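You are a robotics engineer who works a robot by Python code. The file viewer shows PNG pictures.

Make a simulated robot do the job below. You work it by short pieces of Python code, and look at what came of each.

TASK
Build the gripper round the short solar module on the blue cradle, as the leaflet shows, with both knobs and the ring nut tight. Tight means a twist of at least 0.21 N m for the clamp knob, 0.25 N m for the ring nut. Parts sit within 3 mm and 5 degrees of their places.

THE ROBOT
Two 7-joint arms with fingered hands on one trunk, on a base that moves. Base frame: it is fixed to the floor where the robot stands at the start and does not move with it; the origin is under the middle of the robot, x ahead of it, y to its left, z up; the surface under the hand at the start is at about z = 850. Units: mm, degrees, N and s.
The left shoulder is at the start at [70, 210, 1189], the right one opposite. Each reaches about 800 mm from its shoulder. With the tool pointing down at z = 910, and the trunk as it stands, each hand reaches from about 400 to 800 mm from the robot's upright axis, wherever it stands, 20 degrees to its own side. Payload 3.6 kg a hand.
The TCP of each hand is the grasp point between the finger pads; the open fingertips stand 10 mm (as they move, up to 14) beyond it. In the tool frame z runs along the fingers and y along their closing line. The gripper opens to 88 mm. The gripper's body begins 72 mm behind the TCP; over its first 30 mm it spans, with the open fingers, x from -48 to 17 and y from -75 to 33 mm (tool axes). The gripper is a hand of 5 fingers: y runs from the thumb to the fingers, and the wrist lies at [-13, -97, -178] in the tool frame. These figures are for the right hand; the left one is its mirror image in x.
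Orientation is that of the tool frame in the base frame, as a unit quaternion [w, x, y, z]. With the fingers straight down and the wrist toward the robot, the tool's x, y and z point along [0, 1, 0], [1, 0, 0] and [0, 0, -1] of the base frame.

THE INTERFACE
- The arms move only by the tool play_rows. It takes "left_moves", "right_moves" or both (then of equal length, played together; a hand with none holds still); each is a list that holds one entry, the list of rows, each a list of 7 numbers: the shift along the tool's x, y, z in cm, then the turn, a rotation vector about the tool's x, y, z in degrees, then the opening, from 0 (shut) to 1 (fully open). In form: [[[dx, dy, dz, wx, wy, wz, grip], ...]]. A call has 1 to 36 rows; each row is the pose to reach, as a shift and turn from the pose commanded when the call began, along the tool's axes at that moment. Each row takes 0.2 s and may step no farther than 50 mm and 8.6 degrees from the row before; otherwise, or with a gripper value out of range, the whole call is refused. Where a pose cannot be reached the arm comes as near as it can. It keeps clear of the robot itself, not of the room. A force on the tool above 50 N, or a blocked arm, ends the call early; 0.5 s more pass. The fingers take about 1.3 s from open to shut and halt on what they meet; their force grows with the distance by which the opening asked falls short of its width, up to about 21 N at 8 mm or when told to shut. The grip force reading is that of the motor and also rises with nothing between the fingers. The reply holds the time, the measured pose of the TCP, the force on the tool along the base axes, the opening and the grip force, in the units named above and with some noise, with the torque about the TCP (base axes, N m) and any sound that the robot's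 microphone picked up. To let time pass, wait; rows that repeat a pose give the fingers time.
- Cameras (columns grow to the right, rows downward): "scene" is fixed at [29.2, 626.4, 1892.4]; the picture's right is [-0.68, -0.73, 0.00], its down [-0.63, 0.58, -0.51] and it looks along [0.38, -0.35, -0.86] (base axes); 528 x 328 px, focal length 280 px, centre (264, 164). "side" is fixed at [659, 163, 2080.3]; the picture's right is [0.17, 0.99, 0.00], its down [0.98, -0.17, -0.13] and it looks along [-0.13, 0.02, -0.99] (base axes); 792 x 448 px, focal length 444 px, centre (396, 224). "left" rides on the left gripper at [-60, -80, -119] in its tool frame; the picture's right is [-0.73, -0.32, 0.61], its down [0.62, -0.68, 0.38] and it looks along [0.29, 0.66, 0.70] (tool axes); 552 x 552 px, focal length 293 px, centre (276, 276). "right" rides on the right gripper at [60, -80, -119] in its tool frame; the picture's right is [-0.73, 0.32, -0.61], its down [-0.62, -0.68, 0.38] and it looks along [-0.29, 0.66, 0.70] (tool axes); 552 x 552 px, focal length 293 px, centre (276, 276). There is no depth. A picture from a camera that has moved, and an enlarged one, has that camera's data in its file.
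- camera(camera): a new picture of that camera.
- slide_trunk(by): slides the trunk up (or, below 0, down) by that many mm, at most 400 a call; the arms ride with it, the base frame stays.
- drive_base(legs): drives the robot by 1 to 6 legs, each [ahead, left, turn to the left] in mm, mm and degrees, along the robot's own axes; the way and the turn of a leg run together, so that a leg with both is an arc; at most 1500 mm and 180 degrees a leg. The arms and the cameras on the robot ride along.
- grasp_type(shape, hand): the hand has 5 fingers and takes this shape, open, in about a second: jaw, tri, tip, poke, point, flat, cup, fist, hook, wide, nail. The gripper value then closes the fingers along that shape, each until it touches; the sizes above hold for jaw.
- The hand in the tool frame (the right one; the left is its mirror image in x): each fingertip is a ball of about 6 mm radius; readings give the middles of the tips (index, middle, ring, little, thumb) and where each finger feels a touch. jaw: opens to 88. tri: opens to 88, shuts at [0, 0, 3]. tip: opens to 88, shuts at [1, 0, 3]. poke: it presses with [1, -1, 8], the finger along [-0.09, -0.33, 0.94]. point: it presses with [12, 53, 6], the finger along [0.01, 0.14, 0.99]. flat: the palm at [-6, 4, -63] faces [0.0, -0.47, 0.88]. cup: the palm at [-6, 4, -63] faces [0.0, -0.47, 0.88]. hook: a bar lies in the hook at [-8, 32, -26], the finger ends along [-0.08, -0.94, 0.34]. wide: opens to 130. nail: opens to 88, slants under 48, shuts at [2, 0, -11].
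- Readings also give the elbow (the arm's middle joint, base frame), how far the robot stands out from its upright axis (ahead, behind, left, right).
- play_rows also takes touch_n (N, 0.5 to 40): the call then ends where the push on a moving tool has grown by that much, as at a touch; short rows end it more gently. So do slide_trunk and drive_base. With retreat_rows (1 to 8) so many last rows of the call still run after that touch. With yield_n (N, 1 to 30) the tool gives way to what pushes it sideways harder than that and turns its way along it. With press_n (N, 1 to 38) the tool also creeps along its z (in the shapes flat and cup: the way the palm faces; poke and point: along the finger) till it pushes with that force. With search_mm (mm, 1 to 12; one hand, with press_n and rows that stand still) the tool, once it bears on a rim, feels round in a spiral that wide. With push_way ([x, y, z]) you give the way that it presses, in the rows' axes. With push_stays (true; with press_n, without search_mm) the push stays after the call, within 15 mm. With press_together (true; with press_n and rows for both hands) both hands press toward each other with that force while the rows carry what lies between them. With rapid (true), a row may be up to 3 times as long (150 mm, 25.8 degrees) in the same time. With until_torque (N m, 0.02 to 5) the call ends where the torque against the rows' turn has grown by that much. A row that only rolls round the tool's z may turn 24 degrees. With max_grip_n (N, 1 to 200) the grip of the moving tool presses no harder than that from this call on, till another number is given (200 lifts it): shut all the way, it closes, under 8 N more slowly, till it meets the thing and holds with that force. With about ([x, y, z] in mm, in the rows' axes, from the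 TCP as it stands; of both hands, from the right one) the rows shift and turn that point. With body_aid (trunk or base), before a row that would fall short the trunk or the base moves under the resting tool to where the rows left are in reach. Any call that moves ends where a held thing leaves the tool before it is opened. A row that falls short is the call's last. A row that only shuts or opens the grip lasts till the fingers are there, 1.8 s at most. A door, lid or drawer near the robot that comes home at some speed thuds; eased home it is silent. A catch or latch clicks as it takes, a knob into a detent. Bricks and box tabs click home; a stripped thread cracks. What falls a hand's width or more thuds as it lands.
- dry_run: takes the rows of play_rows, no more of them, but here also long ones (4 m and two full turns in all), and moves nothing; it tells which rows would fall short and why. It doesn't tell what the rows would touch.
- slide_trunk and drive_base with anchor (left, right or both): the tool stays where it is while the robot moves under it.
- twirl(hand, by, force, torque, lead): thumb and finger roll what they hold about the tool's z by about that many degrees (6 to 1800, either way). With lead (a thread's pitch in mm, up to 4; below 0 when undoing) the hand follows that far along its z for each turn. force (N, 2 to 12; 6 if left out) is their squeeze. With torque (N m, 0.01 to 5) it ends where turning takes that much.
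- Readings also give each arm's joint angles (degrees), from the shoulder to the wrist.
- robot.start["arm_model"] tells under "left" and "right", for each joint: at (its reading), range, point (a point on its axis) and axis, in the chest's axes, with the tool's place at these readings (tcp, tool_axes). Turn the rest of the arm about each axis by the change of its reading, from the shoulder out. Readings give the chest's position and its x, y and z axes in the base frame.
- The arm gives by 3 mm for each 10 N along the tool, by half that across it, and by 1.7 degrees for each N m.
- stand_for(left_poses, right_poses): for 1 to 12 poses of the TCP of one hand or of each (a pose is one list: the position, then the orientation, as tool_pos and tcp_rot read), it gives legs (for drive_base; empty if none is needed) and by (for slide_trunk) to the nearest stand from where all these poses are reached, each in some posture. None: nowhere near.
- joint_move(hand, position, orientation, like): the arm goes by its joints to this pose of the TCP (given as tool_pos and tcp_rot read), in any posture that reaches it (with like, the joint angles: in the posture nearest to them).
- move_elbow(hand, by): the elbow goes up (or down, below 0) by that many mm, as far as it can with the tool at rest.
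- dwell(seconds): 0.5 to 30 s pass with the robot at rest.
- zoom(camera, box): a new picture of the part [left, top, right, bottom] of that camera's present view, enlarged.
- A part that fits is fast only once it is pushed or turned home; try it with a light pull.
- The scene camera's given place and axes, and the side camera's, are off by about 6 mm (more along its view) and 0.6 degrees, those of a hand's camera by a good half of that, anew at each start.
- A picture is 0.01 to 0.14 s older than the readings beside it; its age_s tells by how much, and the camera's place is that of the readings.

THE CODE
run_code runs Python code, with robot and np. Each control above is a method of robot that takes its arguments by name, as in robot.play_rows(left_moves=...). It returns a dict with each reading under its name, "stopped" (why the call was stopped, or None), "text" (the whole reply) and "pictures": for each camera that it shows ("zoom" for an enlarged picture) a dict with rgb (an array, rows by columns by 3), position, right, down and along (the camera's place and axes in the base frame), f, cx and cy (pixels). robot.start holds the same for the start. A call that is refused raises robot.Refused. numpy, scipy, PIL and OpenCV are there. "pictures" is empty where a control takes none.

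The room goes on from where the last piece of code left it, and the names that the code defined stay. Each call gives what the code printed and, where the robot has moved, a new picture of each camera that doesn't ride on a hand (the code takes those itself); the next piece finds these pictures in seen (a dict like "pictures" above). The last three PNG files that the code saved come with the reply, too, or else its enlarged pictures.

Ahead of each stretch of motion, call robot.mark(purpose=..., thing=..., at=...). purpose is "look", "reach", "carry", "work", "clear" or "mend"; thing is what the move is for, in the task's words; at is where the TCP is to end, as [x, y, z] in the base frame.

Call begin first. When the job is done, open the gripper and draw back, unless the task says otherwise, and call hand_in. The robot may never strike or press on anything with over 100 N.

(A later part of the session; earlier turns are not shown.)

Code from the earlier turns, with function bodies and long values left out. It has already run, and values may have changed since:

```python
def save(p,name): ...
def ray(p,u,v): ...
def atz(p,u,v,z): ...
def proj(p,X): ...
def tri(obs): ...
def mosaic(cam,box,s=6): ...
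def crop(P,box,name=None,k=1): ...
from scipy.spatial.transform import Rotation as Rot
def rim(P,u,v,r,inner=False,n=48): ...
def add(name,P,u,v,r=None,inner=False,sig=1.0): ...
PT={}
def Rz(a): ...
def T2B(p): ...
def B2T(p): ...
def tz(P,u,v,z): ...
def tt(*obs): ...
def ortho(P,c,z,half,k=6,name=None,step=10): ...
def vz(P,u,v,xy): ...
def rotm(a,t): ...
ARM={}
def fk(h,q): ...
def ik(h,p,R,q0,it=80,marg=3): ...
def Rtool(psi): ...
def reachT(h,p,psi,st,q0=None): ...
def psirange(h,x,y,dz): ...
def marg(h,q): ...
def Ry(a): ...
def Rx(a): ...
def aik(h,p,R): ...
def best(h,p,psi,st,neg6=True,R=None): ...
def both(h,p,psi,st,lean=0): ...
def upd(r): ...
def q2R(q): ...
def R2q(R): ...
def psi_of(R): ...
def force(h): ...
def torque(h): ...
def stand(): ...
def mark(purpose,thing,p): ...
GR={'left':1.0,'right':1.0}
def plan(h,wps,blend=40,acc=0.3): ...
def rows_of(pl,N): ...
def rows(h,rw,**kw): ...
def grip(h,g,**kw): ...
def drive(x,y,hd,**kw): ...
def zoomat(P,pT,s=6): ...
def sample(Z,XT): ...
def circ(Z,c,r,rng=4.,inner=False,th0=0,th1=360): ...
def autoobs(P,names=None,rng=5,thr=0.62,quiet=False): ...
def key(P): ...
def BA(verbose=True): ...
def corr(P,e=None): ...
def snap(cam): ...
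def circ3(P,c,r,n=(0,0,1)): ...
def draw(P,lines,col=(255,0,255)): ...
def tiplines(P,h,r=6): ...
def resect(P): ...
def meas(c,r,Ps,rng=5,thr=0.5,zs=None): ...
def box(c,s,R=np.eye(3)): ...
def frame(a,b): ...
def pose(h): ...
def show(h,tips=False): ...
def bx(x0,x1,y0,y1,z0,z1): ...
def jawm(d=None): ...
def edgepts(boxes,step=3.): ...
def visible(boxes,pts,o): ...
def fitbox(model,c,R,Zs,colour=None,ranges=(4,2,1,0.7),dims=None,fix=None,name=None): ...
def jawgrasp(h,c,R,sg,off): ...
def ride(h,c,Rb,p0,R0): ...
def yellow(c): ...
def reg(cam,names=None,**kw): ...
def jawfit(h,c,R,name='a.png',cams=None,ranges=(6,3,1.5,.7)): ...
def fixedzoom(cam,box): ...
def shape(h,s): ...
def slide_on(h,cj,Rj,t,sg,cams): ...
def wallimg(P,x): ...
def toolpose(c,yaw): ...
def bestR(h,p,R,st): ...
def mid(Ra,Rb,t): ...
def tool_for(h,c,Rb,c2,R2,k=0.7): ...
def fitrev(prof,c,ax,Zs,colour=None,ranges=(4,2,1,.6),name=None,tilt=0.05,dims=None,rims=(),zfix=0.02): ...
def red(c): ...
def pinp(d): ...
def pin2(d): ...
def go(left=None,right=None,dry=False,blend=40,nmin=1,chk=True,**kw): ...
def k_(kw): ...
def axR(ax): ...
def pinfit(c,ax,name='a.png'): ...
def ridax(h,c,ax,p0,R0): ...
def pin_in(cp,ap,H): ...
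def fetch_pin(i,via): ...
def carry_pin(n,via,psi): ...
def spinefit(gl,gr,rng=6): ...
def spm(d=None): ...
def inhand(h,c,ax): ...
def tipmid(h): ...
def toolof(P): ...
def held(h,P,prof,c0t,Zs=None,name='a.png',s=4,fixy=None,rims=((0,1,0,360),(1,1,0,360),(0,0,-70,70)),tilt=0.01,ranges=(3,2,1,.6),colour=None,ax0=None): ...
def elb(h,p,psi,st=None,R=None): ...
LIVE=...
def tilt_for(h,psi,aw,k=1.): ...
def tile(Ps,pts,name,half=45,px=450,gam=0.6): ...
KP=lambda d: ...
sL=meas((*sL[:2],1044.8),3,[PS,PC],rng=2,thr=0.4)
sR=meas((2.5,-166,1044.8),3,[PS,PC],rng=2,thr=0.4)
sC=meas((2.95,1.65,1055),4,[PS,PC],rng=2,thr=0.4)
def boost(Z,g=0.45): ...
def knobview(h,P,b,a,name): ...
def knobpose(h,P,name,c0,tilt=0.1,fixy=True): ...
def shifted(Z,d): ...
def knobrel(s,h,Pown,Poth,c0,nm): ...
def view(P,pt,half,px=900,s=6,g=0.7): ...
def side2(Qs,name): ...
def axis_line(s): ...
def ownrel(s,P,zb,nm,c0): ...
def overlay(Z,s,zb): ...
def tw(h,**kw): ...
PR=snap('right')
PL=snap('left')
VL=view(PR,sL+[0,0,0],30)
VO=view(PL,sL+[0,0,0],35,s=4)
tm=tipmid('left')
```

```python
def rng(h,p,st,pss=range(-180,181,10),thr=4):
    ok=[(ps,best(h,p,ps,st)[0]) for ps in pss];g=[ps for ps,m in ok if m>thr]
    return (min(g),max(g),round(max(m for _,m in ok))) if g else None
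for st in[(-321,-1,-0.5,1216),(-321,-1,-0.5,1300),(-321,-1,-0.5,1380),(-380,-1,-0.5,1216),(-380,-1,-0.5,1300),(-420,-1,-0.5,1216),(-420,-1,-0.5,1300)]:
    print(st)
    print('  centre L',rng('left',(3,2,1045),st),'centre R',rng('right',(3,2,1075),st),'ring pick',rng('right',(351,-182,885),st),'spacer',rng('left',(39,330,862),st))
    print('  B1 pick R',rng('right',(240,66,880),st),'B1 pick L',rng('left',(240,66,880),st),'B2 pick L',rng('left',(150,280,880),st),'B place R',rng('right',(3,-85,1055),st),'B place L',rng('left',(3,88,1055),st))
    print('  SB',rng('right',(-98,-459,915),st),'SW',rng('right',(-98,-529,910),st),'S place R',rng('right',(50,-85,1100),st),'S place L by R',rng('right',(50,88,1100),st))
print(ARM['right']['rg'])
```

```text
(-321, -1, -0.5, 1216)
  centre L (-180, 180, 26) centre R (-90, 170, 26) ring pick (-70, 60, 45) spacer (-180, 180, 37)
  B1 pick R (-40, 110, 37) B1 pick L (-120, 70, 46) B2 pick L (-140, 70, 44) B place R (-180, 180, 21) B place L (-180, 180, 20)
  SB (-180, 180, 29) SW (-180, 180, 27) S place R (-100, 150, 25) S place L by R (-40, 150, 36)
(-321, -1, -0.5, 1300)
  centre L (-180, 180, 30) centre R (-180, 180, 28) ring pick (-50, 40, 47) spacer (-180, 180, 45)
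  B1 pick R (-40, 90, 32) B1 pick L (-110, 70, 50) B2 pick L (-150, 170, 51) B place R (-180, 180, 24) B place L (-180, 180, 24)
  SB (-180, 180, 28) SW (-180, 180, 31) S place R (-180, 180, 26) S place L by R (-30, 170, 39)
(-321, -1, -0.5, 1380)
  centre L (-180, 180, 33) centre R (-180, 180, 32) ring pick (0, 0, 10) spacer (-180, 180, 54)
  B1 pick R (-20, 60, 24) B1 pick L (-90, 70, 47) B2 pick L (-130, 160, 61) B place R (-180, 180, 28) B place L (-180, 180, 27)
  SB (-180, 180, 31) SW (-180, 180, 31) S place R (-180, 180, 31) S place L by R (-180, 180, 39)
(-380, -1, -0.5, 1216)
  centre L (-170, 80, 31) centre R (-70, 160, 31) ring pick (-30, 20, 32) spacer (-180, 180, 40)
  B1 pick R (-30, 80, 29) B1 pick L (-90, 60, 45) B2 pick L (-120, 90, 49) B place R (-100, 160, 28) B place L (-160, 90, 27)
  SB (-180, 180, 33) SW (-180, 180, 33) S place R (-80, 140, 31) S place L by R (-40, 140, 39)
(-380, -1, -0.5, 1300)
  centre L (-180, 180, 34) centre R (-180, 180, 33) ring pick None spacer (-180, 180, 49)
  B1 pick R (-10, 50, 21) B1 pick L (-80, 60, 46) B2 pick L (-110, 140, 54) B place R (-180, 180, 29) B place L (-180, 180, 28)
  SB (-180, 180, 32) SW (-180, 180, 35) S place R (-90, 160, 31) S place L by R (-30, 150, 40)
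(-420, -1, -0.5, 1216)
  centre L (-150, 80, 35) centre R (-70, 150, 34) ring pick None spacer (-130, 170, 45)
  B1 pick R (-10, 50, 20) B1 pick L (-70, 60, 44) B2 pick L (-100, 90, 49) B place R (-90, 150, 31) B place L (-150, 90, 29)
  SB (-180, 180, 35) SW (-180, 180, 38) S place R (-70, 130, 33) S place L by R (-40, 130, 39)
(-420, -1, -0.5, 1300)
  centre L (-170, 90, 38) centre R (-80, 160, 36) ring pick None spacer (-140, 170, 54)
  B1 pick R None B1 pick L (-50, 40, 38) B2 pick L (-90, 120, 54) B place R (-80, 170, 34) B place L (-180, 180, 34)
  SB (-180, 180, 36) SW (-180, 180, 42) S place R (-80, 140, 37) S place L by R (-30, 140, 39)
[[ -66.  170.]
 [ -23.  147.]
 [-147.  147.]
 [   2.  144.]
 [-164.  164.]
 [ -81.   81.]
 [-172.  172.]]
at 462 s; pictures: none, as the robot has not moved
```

```python
def mstr(h,p,st,pss):
    return ' '.join(f"{ps}:{best(h,p,ps,st)[0]:.0f}" for ps in pss)
for st in[(-321,-1,-0.5,1216),(-321,-1,-0.5,1300),(-380,-1,-0.5,1216),(-380,-1,-0.5,1300)]:
    print(st)
    print('  centre L',mstr('left',(3,2,1045),st,range(30,-151,-15)))
    print('  centre R',mstr('right',(3,2,1085),st,range(-30,151,15)))
    print('  brk R   ',mstr('right',(3,-85,1055),st,range(-30,151,15)))
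    print('  brk L   ',mstr('left',(3,88,1055),st,range(30,-151,-15)))
    print('  B1 R    ',mstr('right',(240,66,880),st,range(-30,151,15)))
    print('  B2 L    ',mstr('left',(150,280,880),st,range(30,-151,-15)))
    print('  SB R    ',mstr('right',(-98,-459,915),st,range(-120,121,20)))
    print('  Spl R   ',mstr('right',(50,-85,1100),st,range(-30,151,15)))
    print('  Spl L/R ',mstr('right',(50,88,1100),st,range(-30,151,15)))
PS=snap('side');PC=snap('scene')
def ringlines(c,ang,R_=16,r=4,ax=(0,0,1)):
    n=Rz(ang)@[0,1,0];return [circ3(None,c,R_+r,n),circ3(None,c,R_-r,n)]
rN=np.array([351,-181.8,850.])
ln=ringlines(rN+[0,0,35],9.5)+[circ3(None,rN,14),circ3(None,rN+[0,0,18],14)]
side2([draw(view(PS,rN+[0,0,30],35),ln),draw(view(PC,rN+[0,0,30],35),ln)],'a.png')
```

```text
(-321, -1, -0.5, 1216)
  centre L 30:12 15:6 0:2 -15:-1 -30:-2 -45:-1 -60:1 -75:5 -90:10 -105:16 -120:22 -135:25 -150:18
  centre R -30:14 -15:9 0:4 15:2 30:0 45:1 60:4 75:8 90:12 105:18 120:24 135:22 150:14
  brk R    -30:-1 -15:-6 0:-8 15:-10 30:-10 45:-7 60:-3 75:2 90:7 105:12 120:18 135:21 150:15
  brk L    30:-2 15:-7 0:-10 -15:-11 -30:-11 -45:-8 -60:-4 -75:1 -90:6 -105:12 -120:16 -135:21 -150:15
  B1 R     -30:10 -15:16 0:22 15:29 30:34 45:36 60:36 75:34 90:29 105:20 120:-10 135:-33 150:-52
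  B2 L     30:13 15:21 0:25 -15:28 -30:32 -45:38 -60:44 -75:35 -90:27 -105:21 -120:13 -135:7 -150:2
  SB R     -120:8 -100:2 -80:-1 -60:-2 -40:0 -20:5 0:11 20:18 40:24 60:29 80:23 100:19 120:17
  Spl R    -30:8 -15:4 0:1 15:0 30:1 45:4 60:8 75:13 90:18 105:24 120:19 135:12 150:6
  Spl L/R  -30:8 -15:14 0:18 15:23 30:21 45:21 60:23 75:27 90:32 105:36 120:26 135:17 150:9
(-321, -1, -0.5, 1300)
  centre L 30:6 15:9 0:4 -15:2 -30:0 -45:1 -60:4 -75:8 -90:12 -105:18 -120:24 -135:29 -150:26
  centre R -30:12 -15:8 0:4 15:1 30:0 45:1 60:3 75:7 90:12 105:18 120:24 135:29 150:23
  brk R    -30:1 -15:-4 0:-6 15:-8 30:-8 45:-5 60:-2 75:3 90:8 105:14 120:19 135:24 150:21
  brk L    30:-0 15:-5 0:-8 -15:-9 -30:-8 -45:-6 -60:-2 -75:2 -90:8 -105:13 -120:18 -135:23 -150:22
  B1 R     -30:10 -15:16 0:22 15:28 30:31 45:32 60:31 75:28 90:20 105:-14 120:-37 135:-59 150:-77
  B2 L     30:17 15:27 0:36 -15:39 -30:43 -45:48 -60:51 -75:40 -90:31 -105:22 -120:15 -135:9 -150:5
  SB R     -120:10 -100:9 -80:10 -60:10 -40:12 -20:16 0:21 20:23 40:21 60:24 80:28 100:23 120:23
  Spl R    -30:6 -15:2 0:-0 15:-1 30:-0 45:2 60:6 75:12 90:17 105:23 120:26 135:21 150:14
  Spl L/R  -30:6 -15:9 0:14 15:20 30:20 45:20 60:22 75:26 90:31 105:37 120:33 135:25 150:15
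(-380, -1, -0.5, 1216)
  centre L 30:17 15:15 0:11 -15:8 -30:8 -45:10 -60:13 -75:17 -90:23 -105:29 -120:28 -135:20 -150:12
  centre R -30:17 -15:17 0:13 15:11 30:10 45:12 60:15 75:20 90:25 105:31 120:25 135:17 150:9
  brk R    -30:8 -15:4 0:2 15:1 30:2 45:5 60:9 75:14 90:20 105:26 120:22 135:16 150:9
  brk L    30:7 15:3 0:0 -15:-0 -30:1 -45:4 -60:8 -75:13 -90:19 -105:25 -120:22 -135:16 -150:9
  B1 R     -30:8 -15:15 0:21 15:26 30:28 45:28 60:26 75:19 90:-15 105:-40 120:-64 135:-86 150:-105
  B2 L     30:17 15:26 0:34 -15:41 -30:46 -45:48 -60:41 -75:32 -90:23 -105:13 -120:4 -135:-3 -150:-9
  SB R     -120:10 -100:10 -80:7 -60:4 -40:6 -20:9 0:15 20:22 40:30 60:30 80:22 100:17 120:13
  Spl R    -30:15 -15:14 0:12 15:12 30:13 45:16 60:20 75:26 90:31 105:23 120:15 135:7 150:1
  Spl L/R  -30:9 -15:14 0:20 15:26 30:31 45:32 60:35 75:39 90:37 105:29 120:19 135:11 150:1
(-380, -1, -0.5, 1300)
  centre L 30:14 15:15 0:13 -15:11 -30:10 -45:12 -60:15 -75:19 -90:25 -105:31 -120:34 -135:26 -150:19
  centre R -30:15 -15:17 0:13 15:10 30:10 45:12 60:14 75:19 90:24 105:31 120:31 135:23 150:16
  brk R    -30:10 -15:6 0:4 15:3 30:4 45:6 60:10 75:16 90:21 105:27 120:28 135:23 150:16
  brk L    30:9 15:5 0:2 -15:2 -30:3 -45:6 -60:10 -75:15 -90:20 -105:26 -120:28 -135:22 -150:17
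  B1 R     -30:-11 -15:7 0:15 15:19 30:21 45:20 60:-0 75:-20 90:-42 105:-66 120:-89 135:-111 150:-129
  B2 L     30:22 15:31 0:41 -15:50 -30:54 -45:52 -60:43 -75:34 -90:23 -105:12 -120:1 -135:-4 -150:-11
  SB R     -120:9 -100:9 -80:11 -60:15 -40:16 -20:19 0:25 20:32 40:26 60:26 80:23 100:18 120:8
  Spl R    -30:13 -15:13 0:11 15:10 30:12 45:15 60:20 75:25 90:31 105:30 120:22 135:14 150:8
  Spl L/R  -30:7 -15:12 0:17 15:22 30:28 45:31 60:34 75:38 90:39 105:36 120:25 135:17 150:8
at 462 s; pictures: a.png
```

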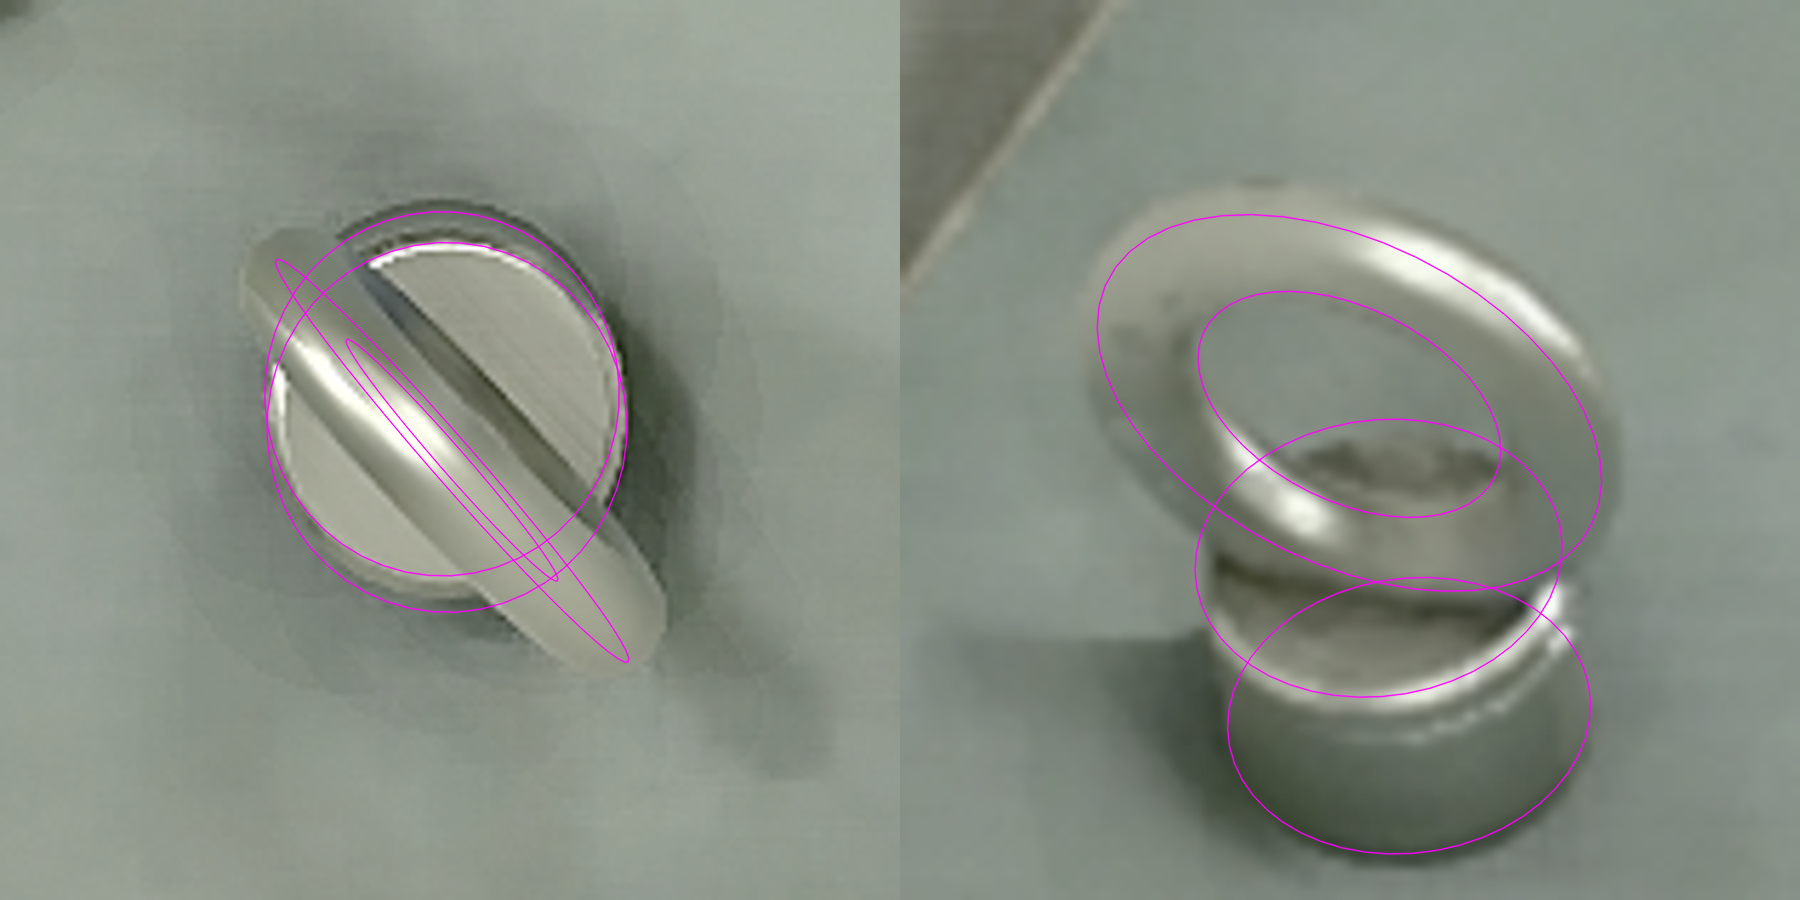

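```python
mark('clear','clamp knobs',(4,-166,1090))
r=upd(robot.play_rows(left_moves=[[[0,0,0,0,0,0,0.52]]],right_moves=[[[0,0,0,0,0,0,0.52]]]));GR['left']=GR['right']=0.52
sp=B2T(PT['Spacer']);print(sp)
pL=pose('left')[0];pR=pose('right')[0]
WL=[((pL[0],pL[1]+2,1092),-122),((35,322,1075),-90),((sp[0],sp[1],905),-72,None,0.7)]
WR=[((pR[0]+2,pR[1],1092),88),((240,-200,1085),35),((345,-183,1010),12),((351,-182,942),9.5,None,0.7)]
if go(left=WL,right=WR,dry=True,blend=30):
    mark('reach','spacer and ring nut',(sp[0],sp[1],862))
    go(left=WL,right=WR,blend=30)
    shape('left','tri');shape('right','tri')
    PR=snap('right');PL=reg('left');PS=snap('side');PC=snap('scene');save(PR,'a.png');save(PL,'b.png')
    tile([PS,PC],[sL,sR,sC],'c.png',35,350)
```

```text
[ 39.78 330.71 867.39]
16 rows: every row is in reach
t=467.8 left p=[ 40.9 330.3 903.8] psi=-71.8 z=[ 0.1 -0.2] w=45.3 g=0.0 F=[-0.5 -0.6 -1. ] M=[ 0.01  0.01 -0.02] q=[  74.   91. -102.  114.  116.  -43.  -69.] stop=None
t=467.8 right p=[ 350.3 -180.2  942.3] psi=9.7 z=[-0.1  0.1] w=46.2 g=0.1 F=[ 0.9 -0.4  0.1] M=[ 0.01 -0.01 -0.02] q=[  84.   35. -100.   73.   65.  -45.   41.] stop=None
t=468.7 left p=[ 40.9 330.3 903.9] psi=-71.8 z=[ 0.1 -0.2] w=80.3 g=0.0 F=[-0.4 -0.   0.2] M=[ 0.01  0.01 -0.03] q=[  75.   91. -102.  114.  116.  -44.  -69.] stop=None
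  tips [[-6.5, 48.9, 3.2], [7.7, 44.3, 4.4], [20.4, -5.8, -46.6], [30.5, -6.8, -51.6], [0.3, -50.1, 1.7]]
t=469.8 right p=[ 350.3 -180.2  942.5] psi=9.7 z=[-0.1  0.1] w=85.4 g=0.1 F=[ 0.3 -0.1 -0.1] M=[-0.    0.02 -0.03] q=[  84.   35. -100.   73.   65.  -45.   41.] stop=None
  tips [[6.7, 48.3, 2.6], [-8.1, 43.9, 3.9], [-21.7, -6.2, -47.7], [-30.0, -6.4, -51.9], [-1.0, -49.6, 0.9]]
left B1a(0.5,0.3 r4.4 q0.75) B1b(0.5,0.3 r4.4 q0.76) B1c(1.6,-0.5 r11.0 q0.74) Spacer(0.1,0.1 r5.5 q1.00)
 resect 4 [-0.04 -0.08  0.04  0.04  0.05  0.04] 0.35
at 470 s; pictures: scene, side, a.png, b.png, c.png
```

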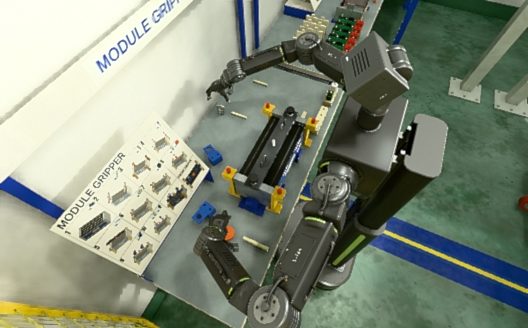

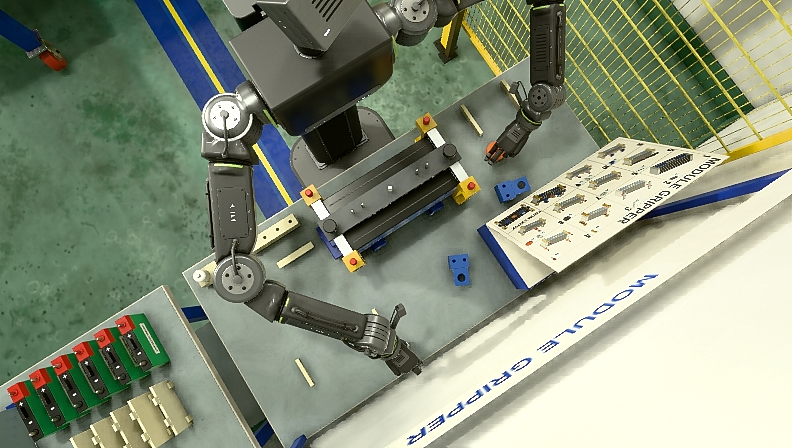

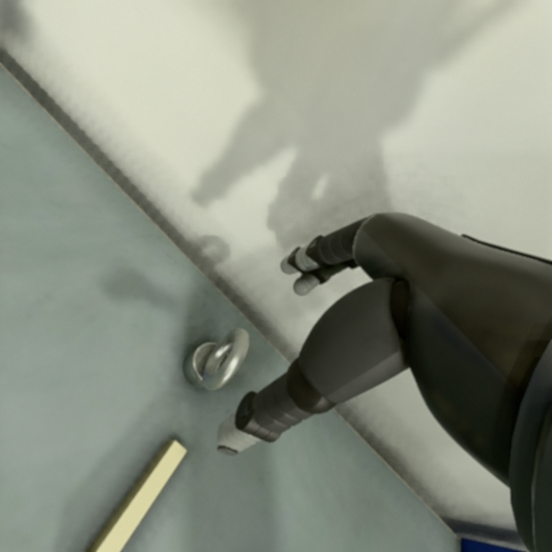

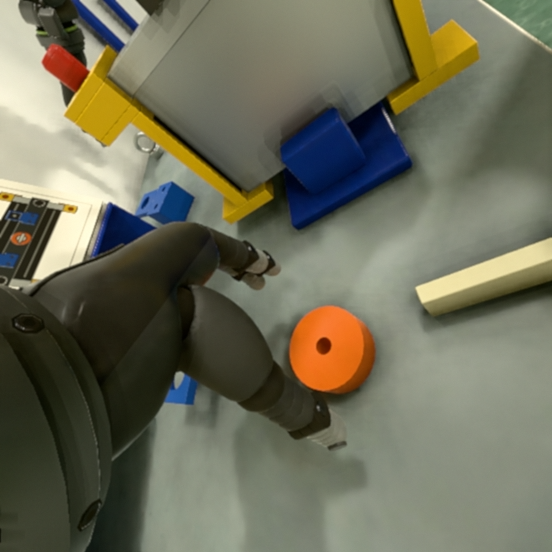

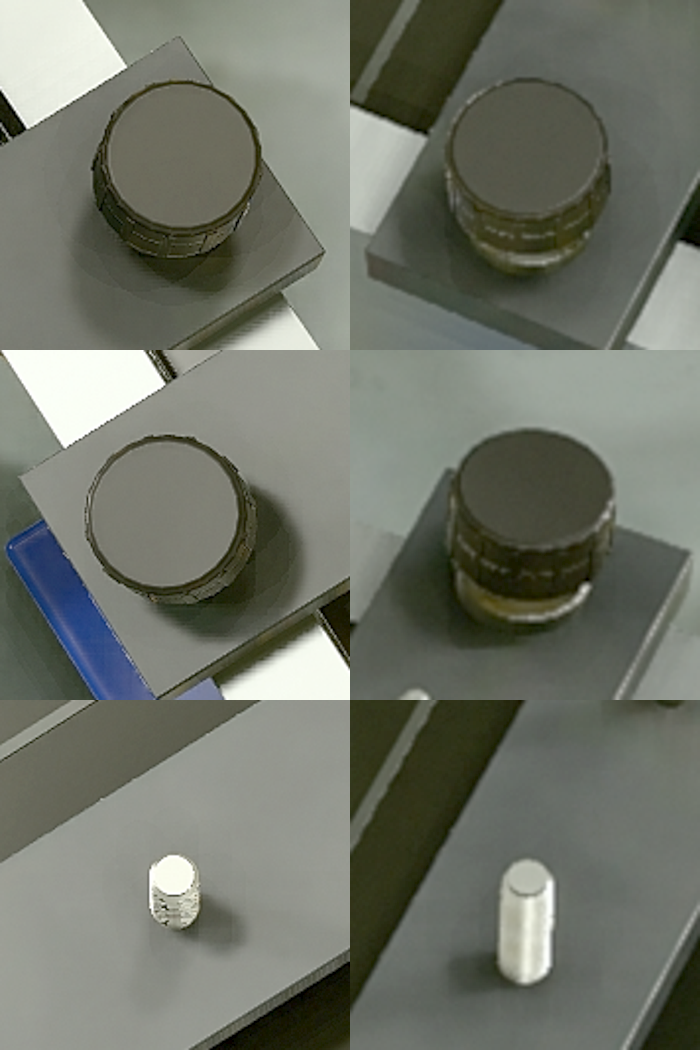

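```python
sC=meas(sC,4,[PS,PC],rng=2,thr=0.4)
PINS=[meas((2.3,1.7+dy,1057),1.7,[PS,PC],rng=2,thr=0.3) for dy in(-100.5,-73,73,100.5)]
for s_ in(sL,sR): meas((s_[0],s_[1],1053),15,[PS,PC],rng=2,thr=0.4)
orange=lambda c:(c[...,0]>1.5*c[...,1])&(c[...,0]>2.2*c[...,2])&(c[...,0]>50)
SPC=lambda d:[(d[0],0,d[0],d[1]),(5.5,d[1]-.1,5.5,d[1])]
c,ax,dsp=fitrev(SPC,(sp[0],sp[1],850),(0,0,1),[zoomat(PL,sp,4)],orange,(3,2,1,.6),'a.png',tilt=2,dims=[26,17],rims=[(0,1,90,270),(0,0,-80,80),(1,1,0,360)],zfix=3)
```

```text
meas [   1.75    1.47 1057.93]  side:(1.6,1.5) r4.0 q0.81 scene:(1.9,1.1) r4.1 q0.53
  meas [   1.57 -102.1  1059.21]  side:(-0.1,-102.8) r1.9 q0.97 scene:(3.2,-102.3) r2.1 q0.56
  meas [   0.02  -74.99 1059.58]  side:(0.1,-74.7) r1.9 q1.00 scene:(0.1,-76.9) r1.9 q0.43
  meas [   1.94   77.43 1061.13]  side:(1.2,78.0) r1.9 q0.99 scene:(3.0,75.4) r2.1 q0.97
  meas [   2.25  105.43 1061.25]  side:(1.5,106.1) r1.9 q0.90 scene:(3.2,103.6) r2.2 q0.86
  meas [   2.36  170.05 1056.94]  side:(2.4,170.1) r14.9 q0.72 scene:(2.4,170.1) r15.0 q0.53
  meas [   1.15 -165.75 1055.63]  side:(0.6,-166.0) r15.1 q0.61 scene:(1.7,-165.6) r15.5 q0.61
  rev [ 39.68 330.75 849.98] tilt [ 0.03 -0.05] n [90] inl 1.0 [25.98 17.5 ]
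at 470 s; pictures: a.png
```

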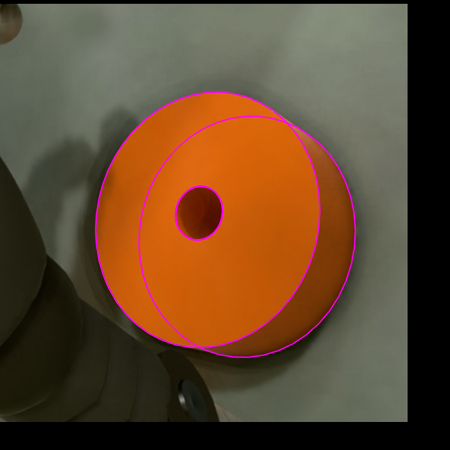

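```python
tS=np.array([39.7,330.75,863])-Rtool(-72)@[0,-1,0]
go(left=[(tS,-72,0.78,0.5)],touch_n=6)
mark('work','spacer',tS)
grip('left',0,max_grip_n=10)
LIVE-={'Spacer'}
mark('carry','spacer',(1.7,1.5,1038))
go(left=[(tS+[0,0,30],None,0,0.5)]);show('left',True)
PL=reg('left');p,R=toolof(PL)
SP2=[(26,0,26,17.5),(5.5,17.4,5.5,17.5)];SR=[(0,1,90,270),(0,0,-80,80),(1,1,0,360)]
c0=p+R@[0,-1,13];c,ax=fitrev(SP2,c0,(0,0,1),[zoomat(PL,c0+[0,0,10],3.5)],orange,(3,2,1,.6),'a.png',tilt=0.02,rims=SR,zfix=0.05)
bS=R.T@(c-p);aS=R.T@ax;print(bS,aS)
```

```text
t=472.1 left p=[ 39.7 331.7 862.8] psi=-71.8 z=[-0.  -0.2] w=67.3 g=0.0 F=[ 0.1 -0.3  0.3] M=[ 0.02 -0.01 -0.01] q=[  70.   87. -105.  110.  119.  -38.  -74.] stop=None
t=473.5 left p=[ 39.8 331.7 863. ] psi=-71.8 z=[ 0.1 -0.2] w=44.4 g=10.8 F=[-0.5 -0.1  0.2] M=[-0.01 -0.02 -0.01] q=[  70.   87. -105.  110.  119.  -38.  -74.] stop=None
  tips [[-6.8, 27.6, 3.4], [6.3, 27.4, 3.6], [20.8, -5.9, -48.6], [30.1, -7.6, -53.0], [-0.1, -28.8, 2.1]]
  > left_mean force: [0.01, 0.02, -0.08]
  > left_touch: [[-7.2, 23.8, 3.5], [4.6, 25.8, 2.7], -, -, [0.7, -25.5, 2.1]]
t=474.6 left p=[ 40.7 330.  891.9] psi=-71.8 z=[-0.  -0.1] w=43.6 g=9.7 F=[-0.4  0.2 -1. ] M=[ 0.05 -0.03  0.  ] q=[  72.   90. -102.  114.  117.  -42.  -70.] stop=None
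  > left_touch: [[-6.8, 23.5, 3.2], [5.4, 24.1, 2.9], -, -, [-0.5, -25.3, 2.9]]
t=474.6 left p=[ 40.7 330.  891.9] psi=-71.8 z=[-0.  -0.1] w=43.6 g=9.7 F=[-0.4  0.2 -1. ] M=[ 0.05 -0.03  0.  ] q=[  72.   90. -102.  114.  117.  -42.  -70.] stop=None
  tips [[-6.7, 26.9, 3.2], [6.3, 27.4, 3.6], [21.1, -5.3, -54.2], [30.2, -5.7, -58.3], [0.2, -28.6, 3.2]]
  > left_touch: [[-6.8, 23.5, 3.2], [5.4, 24.1, 2.9], -, -, [-0.5, -25.3, 2.9]]
left B1a(4.5,-4.7 r4.5 q0.75) B1b(4.6,-4.4 r4.5 q0.74) B1c(6.1,-5.7 r11.2 q0.74)
 resect 3 [ 0.53  0.17  0.3  -0.05  0.15  0.01] 0.27
  rev [ 38.56 331.04 878.86] tilt [ 0.58 -0.66] n [71] inl 1.0 
[-1.44 -1.03 14.44] [ 0.01  0.01 -1.  ]
at 475 s; pictures: scene, side, a.png
```

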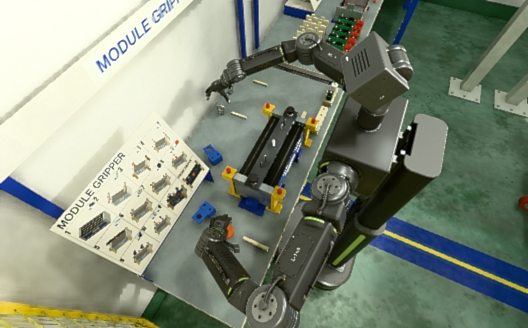

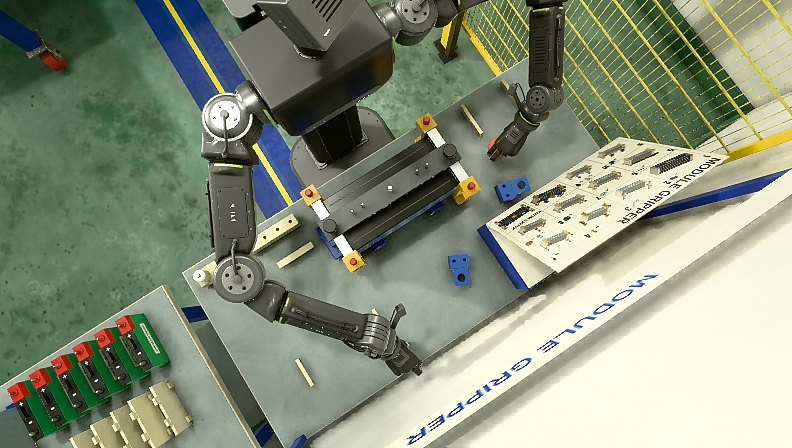

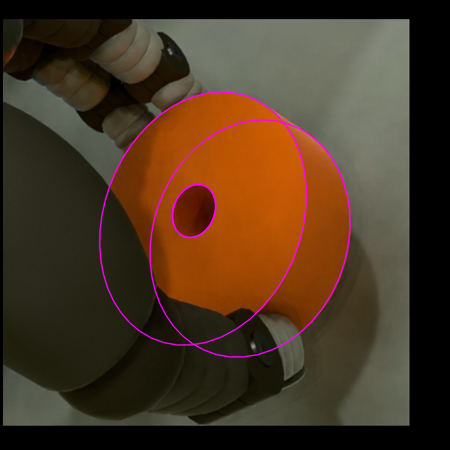

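```python
bS=np.array([-0.9,-0.9,14.]);Rt=Rtool(-100);hS=np.array([sC[0],sC[1],1064])-Rt@bS;print(hS)
W=[((38,320,1060),-78),((25,240,1115),-88),((hS[0],hS[1]+8,1112),-99),(hS,-100,None,0.5)]
if go(left=W,dry=True,blend=[50,50,20]):
    go(left=W,blend=[50,50,20]);show('left',True)
    PL=snap('left');p,R=toolof(PL);print(p,pose('left')[0])
    c0=p+R@bS;Z=zoomat(PL,c0+[0,0,-5],3)
    c,ax=fitrev(SP2,c0,(0,0,1),[Z],orange,(3,2,1,.6),'a.png',tilt=0.02,rims=SR,zfix=0.05);print(R.T@(c-p))
    Zd=draw(crop(Z,(0,0,552,552),None,2),[circ3(None,[c[0],c[1],1025],5),circ3(None,[c[0],c[1],1035],5)]);save(Zd,'b.png')
    PS=snap('side');PC=snap('scene');tile([PS,PC],[sC],'c.png',45,500)
```

```text
[   2.48    0.43 1078.  ]
16 rows: every row is in reach
t=479.0 left p=[   2.2    1.5 1077.9] psi=-100.2 z=[0.1 0.2] w=41.5 g=9.8 F=[-0.2  0.7 -2.3] M=[ 0.02  0.   -0.01] q=[ 94.  40. -88. 131. 102. -55. -11.] stop=None
  > left_touch: [[-7.4, 24.6, 2.1], [5.5, 21.9, 3.7], -, -, [0.4, -23.4, 2.4]]
t=479.0 left p=[   2.2    1.5 1077.9] psi=-100.2 z=[0.1 0.2] w=41.5 g=9.8 F=[-0.2  0.7 -2.3] M=[ 0.02  0.   -0.01] q=[ 94.  40. -88. 131. 102. -55. -11.] stop=None
  tips [[-7.8, 28.8, 3.7], [6.8, 26.6, 3.4], [21.5, -4.3, -54.9], [31.0, -4.6, -58.3], [-0.3, -28.3, 3.0]]
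  > left_touch: [[-7.4, 24.6, 2.1], [5.5, 21.9, 3.7], -, -, [0.4, -23.4, 2.4]]
[   1.26    2.01 1078.62] [   2.35    0.55 1077.63]
  rev [  -7.71    2.56 1065.85] tilt [26.23 -6.45] n [31] inl 0.75 
[-8.93  1.01 12.77]
at 479 s; pictures: scene, side, a.png, b.png, c.png
```

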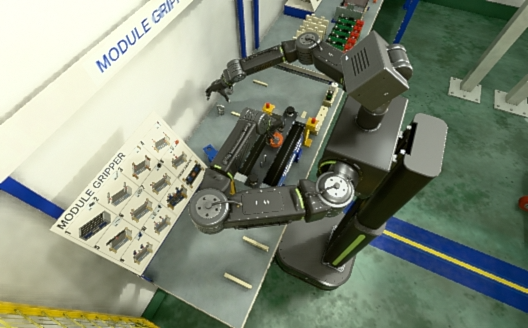

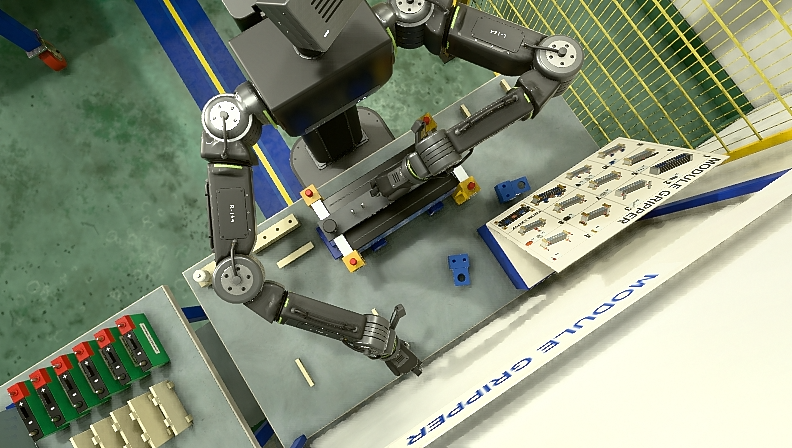

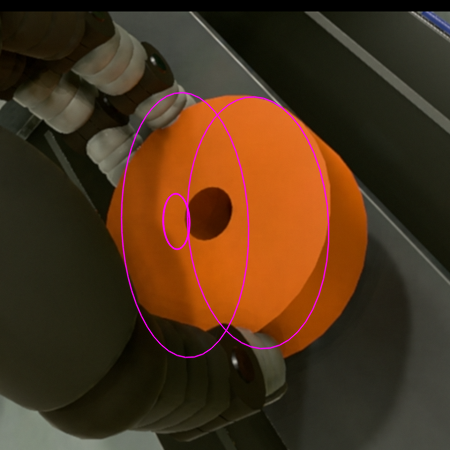

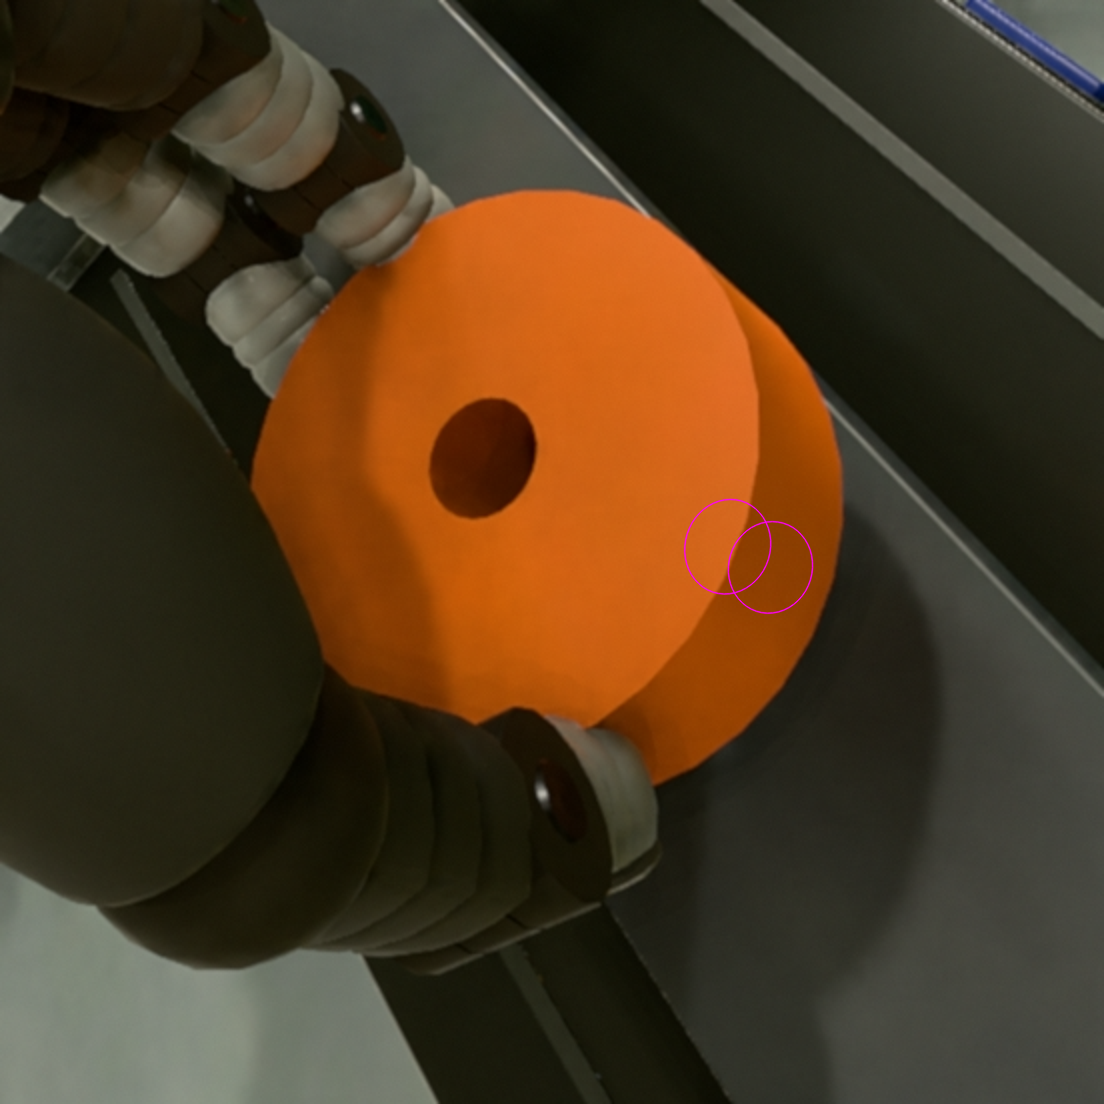

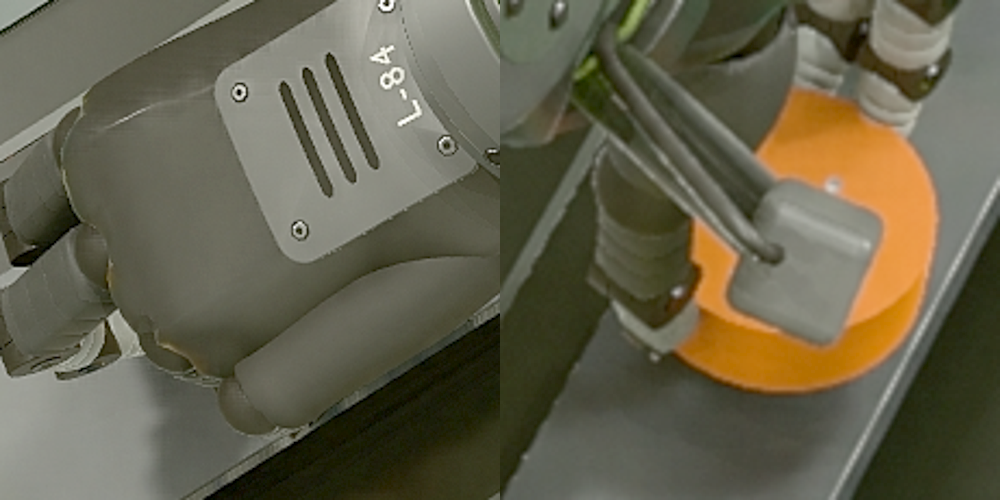

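```python
Z=zoomat(PL,c0+[0,0,5],3.2);Zc=zoomat(PC,c0+[0,0,8],6)
for a0 in([-0.2,0,-1],[-0.1,-0.1,-1]):
    a0=np.array(a0);a0/=np.linalg.norm(a0)
    c,ax=fitrev(SP2,p+R@[-1,0,14],R@a0,[Z],orange,(5,3,2,1,.6),'a.png',tilt=0.005,rims=[(0,1,-60,270),(0,0,-80,80),(1,1,0,360)],zfix=0.05);print(R.T@(c-p),R.T@ax)
c2,ax2=fitrev(SP2,c,ax,[Zc],orange,(3,2,1,.6),'b.png',tilt=0.05,rims=[(0,1,0,360),(0,0,-80,80)],zfix=1)
```

```text
rev [  -4.43    3.91 1062.02] tilt [-3.99 -0.52] n [82] inl 1.0 
[-5.93 -0.89 16.6 ] [-0.07  0.02 -1.  ]
  rev [  -6.13   17.78 1078.56] tilt [-4.32 -8.47] n [45] inl 0.92 
[-10.02 -14.25   0.06] [-0.05  0.16 -0.99]
  rev [  -7.05   17.25 1078.56] tilt [-7.07 -5.4 ] n [34] inl 1.0
at 479 s; pictures: a.png, b.png
```

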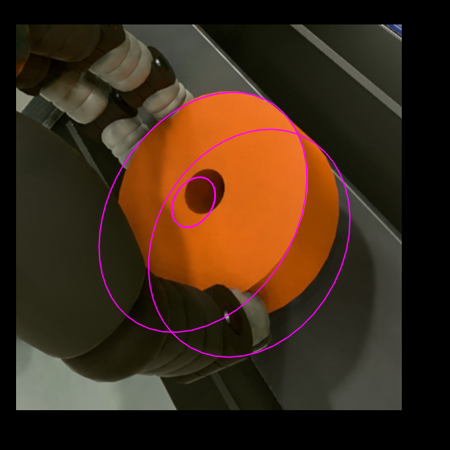

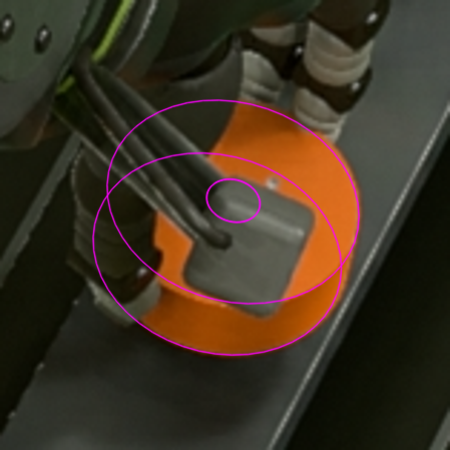

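```python
a0=np.array([-0.07,0.02,-1]);a0/=np.linalg.norm(a0)
c,ax=fitrev(SP2,p+R@[-5.9,-0.9,16.6],R@a0,[Z],orange,(2,1,.6),'a.png',tilt=0.005,rims=[(0,1,-60,270),(0,0,-80,80),(1,1,0,360)],zfix=0.05);print(R.T@(c-p),R.T@ax)
c2,ax2=fitrev(SP2,c,ax,[Zc],orange,(3,2,1,.6),'b.png',tilt=0.5,rims=[(0,1,0,360),(0,0,-80,80)],zfix=3)
# spine edges in the hand picture
Q=crop(zoomat(PL,c0+[0,0,-5],3),(0,0,552,552),None,2)
for uv in[(445,5),(640,205),(830,405),(1100,688),(612,908),(725,1098)]: print(uv,tz(Q,*uv,1025))
```

```text
rev [  -4.41    3.89 1061.97] tilt [-4.   -0.56] n [82] inl 1.0 
[-5.91 -0.87 16.65] [-0.07  0.02 -1.  ]
  rev [  -4.48    4.87 1061.97] tilt [-4.43 -0.79] n [36] inl 0.98 
(445, 5) [ -25.15  -95.21 1025.  ]
(640, 205) [ -25.19  -44.07 1025.  ]
(830, 405) [ -24.82   -5.85 1025.  ]
(1100, 688) [ -24.5    34.87 1025.  ]
(612, 908) [  29.69   17.13 1025.  ]
(725, 1098) [  30.48   38.5  1025.  ]
at 479 s; pictures: a.png, b.png
```

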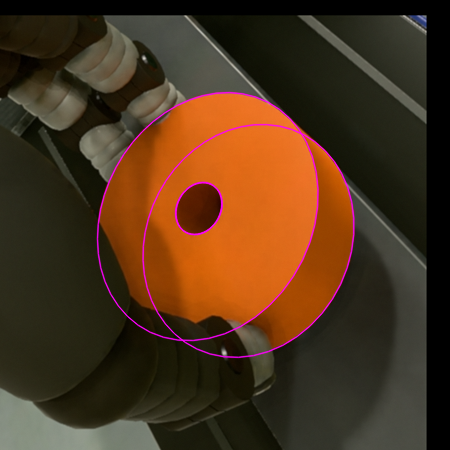

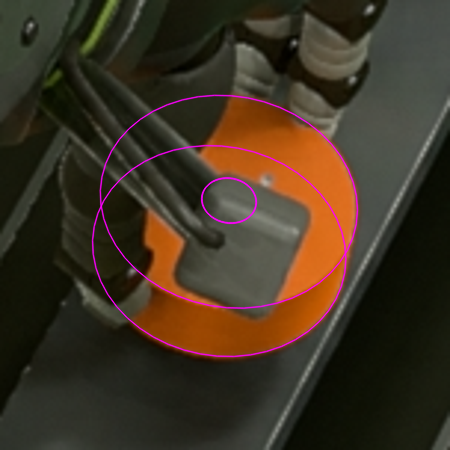

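```python
def realign(h,c,ax,c2,k=1.):
    """tool pose that takes point c (axis ax) to c2 (axis upright)"""
    p,R=pose(h);rv=np.cross(ax,[0,0,1]);n=np.linalg.norm(rv)
    D=Rot.from_rotvec(k*rv/max(n,1e-9)*np.arcsin(n)).as_matrix()
    return np.array(c2)+D@(p-np.array(c)),D@R
tp,Rt=realign('left',(-4.7,4.0,1062),ax,(sC[0]+1.0,sC[1],1060))
go(left=[(tp,Rt,0,0.5)],max_grip_n=6);show('left',True)
def spacerfit(b,a):
    global PL,PC
    PL=snap('left');PC=snap('scene');p,R=toolof(PL);c0=p+R@b
    c,ax=fitrev(SP2,c0,R@a,[zoomat(PL,c0+[0,0,6],3.2)],orange,(3,2,1,.6),'a.png',tilt=0.005,rims=[(0,1,-60,270),(0,0,-80,80),(1,1,0,360)],zfix=0.05);print(R.T@(c-p),R.T@ax,p,pose('left')[0])
    c2,ax2=fitrev(SP2,c,ax,[zoomat(PC,c0+[0,0,8],6)],orange,(3,2,1,.6),'b.png',tilt=0.5,rims=[(0,1,0,360),(0,0,-80,80)],zfix=3)
    return c,ax,R.T@(c-p),R.T@ax
c,ax,bS,aS=spacerfit(np.array([-6.5,-0.9,16.6]),a0)
```

```text
t=480.2 left p=[  10.1   -1.4 1076.3] psi=-100.1 z=[-3.9 -0.5] w=42.4 g=6.6 F=[-0.3  0.4 -0.7] M=[0.01 0.03 0.01] q=[ 92.  40. -87. 127. 106. -56. -15.] stop=None
  > left_touch: [[-5.8, 24.7, 3.2], [5.4, 21.7, 4.6], -, -, [-1.7, -23.9, 3.0]]
t=480.2 left p=[  10.1   -1.4 1076.3] psi=-100.1 z=[-3.9 -0.5] w=42.4 g=6.6 F=[-0.3  0.4 -0.7] M=[0.01 0.03 0.01] q=[ 92.  40. -87. 127. 106. -56. -15.] stop=None
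  tips [[-6.8, 28.5, 2.8], [7.9, 25.9, 3.0], [21.5, -4.3, -54.9], [31.0, -4.6, -58.3], [-0.2, -29.4, 2.8]]
  > left_touch: [[-5.8, 24.7, 3.2], [5.4, 21.7, 4.6], -, -, [-1.7, -23.9, 3.0]]
  rev [   4.41    1.33 1059.96] tilt [-0.61 -0.02] n [82] inl 1.0 
[-5.49 -0.91 16.56] [-0.08  0.02 -1.  ] [  10.8    -0.35 1076.12] [  10.8    -2.08 1075.32]
  rev [   3.94    1.79 1059.96] tilt [-0.13 -0.03] n [45] inl 1.0
at 480 s; pictures: scene, side, a.png, b.png
```

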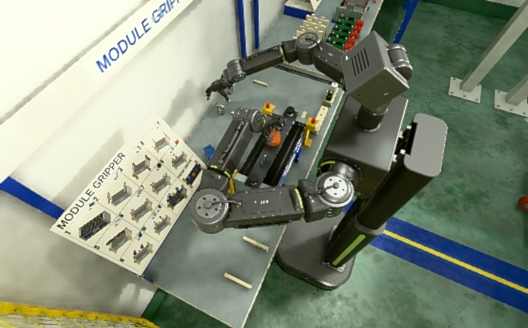

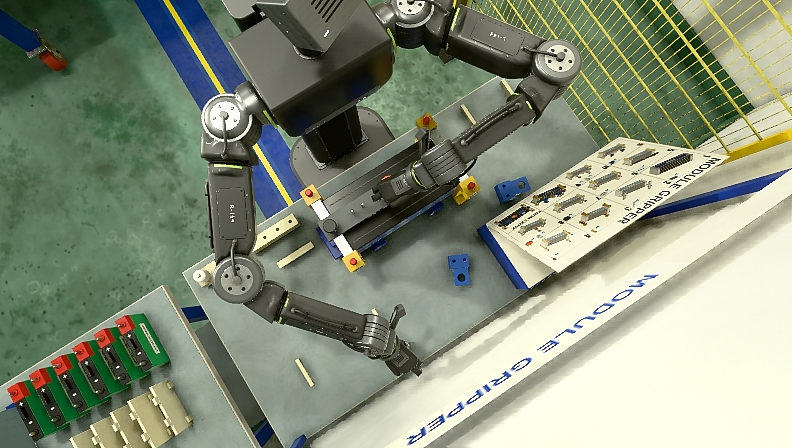

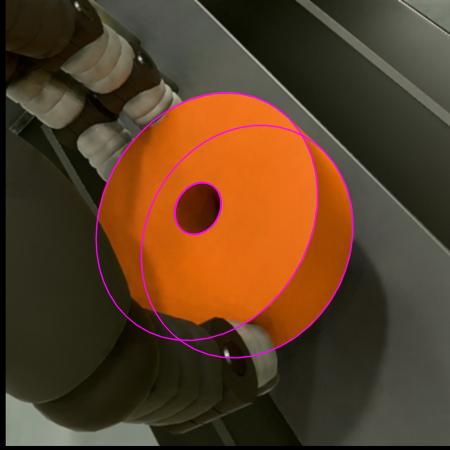

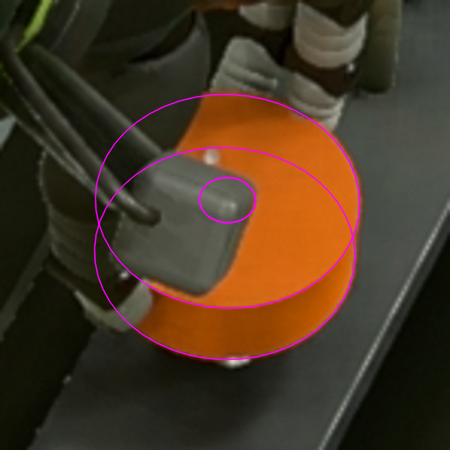

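```python
pL=pose('left')[0]
go(left=[(pL+[-2.2,0,-0.8],None,0,0.3),(pL+[-2.2,0,-7],None,0,0.06),(pL+[-2.2,0,-37],None,0,0.12)],touch_n=5,blend=1);show('left',True)
c,ax,bS,aS=spacerfit(bS,aS)
```

```text
t=482.7 left p=[  10.2   -3.3 1042.9] psi=-100.1 z=[-3.9 -0.5] w=42.7 g=5.8 F=[-1.4  1.3 -0.9] M=[-0.02  0.02 -0.02] q=[ 88.  39. -90. 127. 101. -54. -15.] stop=stopped in row 8 (left hand): the force on the tool changed by as much as was asked; the commanded pose now lies on the row's line, as far along as the tool got
  > left_touch: [[-5.9, 24.5, 3.5], [5.2, 21.2, 3.2], -, -, [-0.1, -25.6, 2.6]]
  > stopped in row 8 (left hand): the force on the tool changed by as much as was asked; the commanded pose now lies on the row's line, as far along as the tool got
t=482.7 left p=[  10.2   -3.3 1042.9] psi=-100.1 z=[-3.9 -0.5] w=42.7 g=5.8 F=[-1.4  1.3 -0.9] M=[-0.02  0.02 -0.02] q=[ 88.  39. -90. 127. 101. -54. -15.] stop=stopped in row 8 (left hand): the force on the tool changed by as much as was asked; the commanded pose now lies on the row's line, as far along as the tool got
  tips [[-7.0, 28.1, 3.5], [7.9, 25.9, 3.0], [21.5, -4.3, -54.9], [31.0, -4.6, -58.3], [0.2, -29.0, 1.3]]
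  > left_touch: [[-5.9, 24.5, 3.5], [5.2, 21.2, 3.2], -, -, [-0.1, -25.6, 2.6]]
  > stopped in row 8 (left hand): the force on the tool changed by as much as was asked; the commanded pose now lies on the row's line, as far along as the tool got
  rev [   1.65    0.72 1026.05] tilt [0.19 0.15] n [79] inl 1.0 
[-5.66 -0.59 16.77] [-0.06  0.02 -1.  ] [   8.28   -0.68 1042.42] [   8.6    -1.9  1043.05]
  rev [   2.06    0.17 1026.05] tilt [-0.02 -0.46] n [45] inl 0.94
at 483 s; pictures: scene, side, a.png, b.png
```

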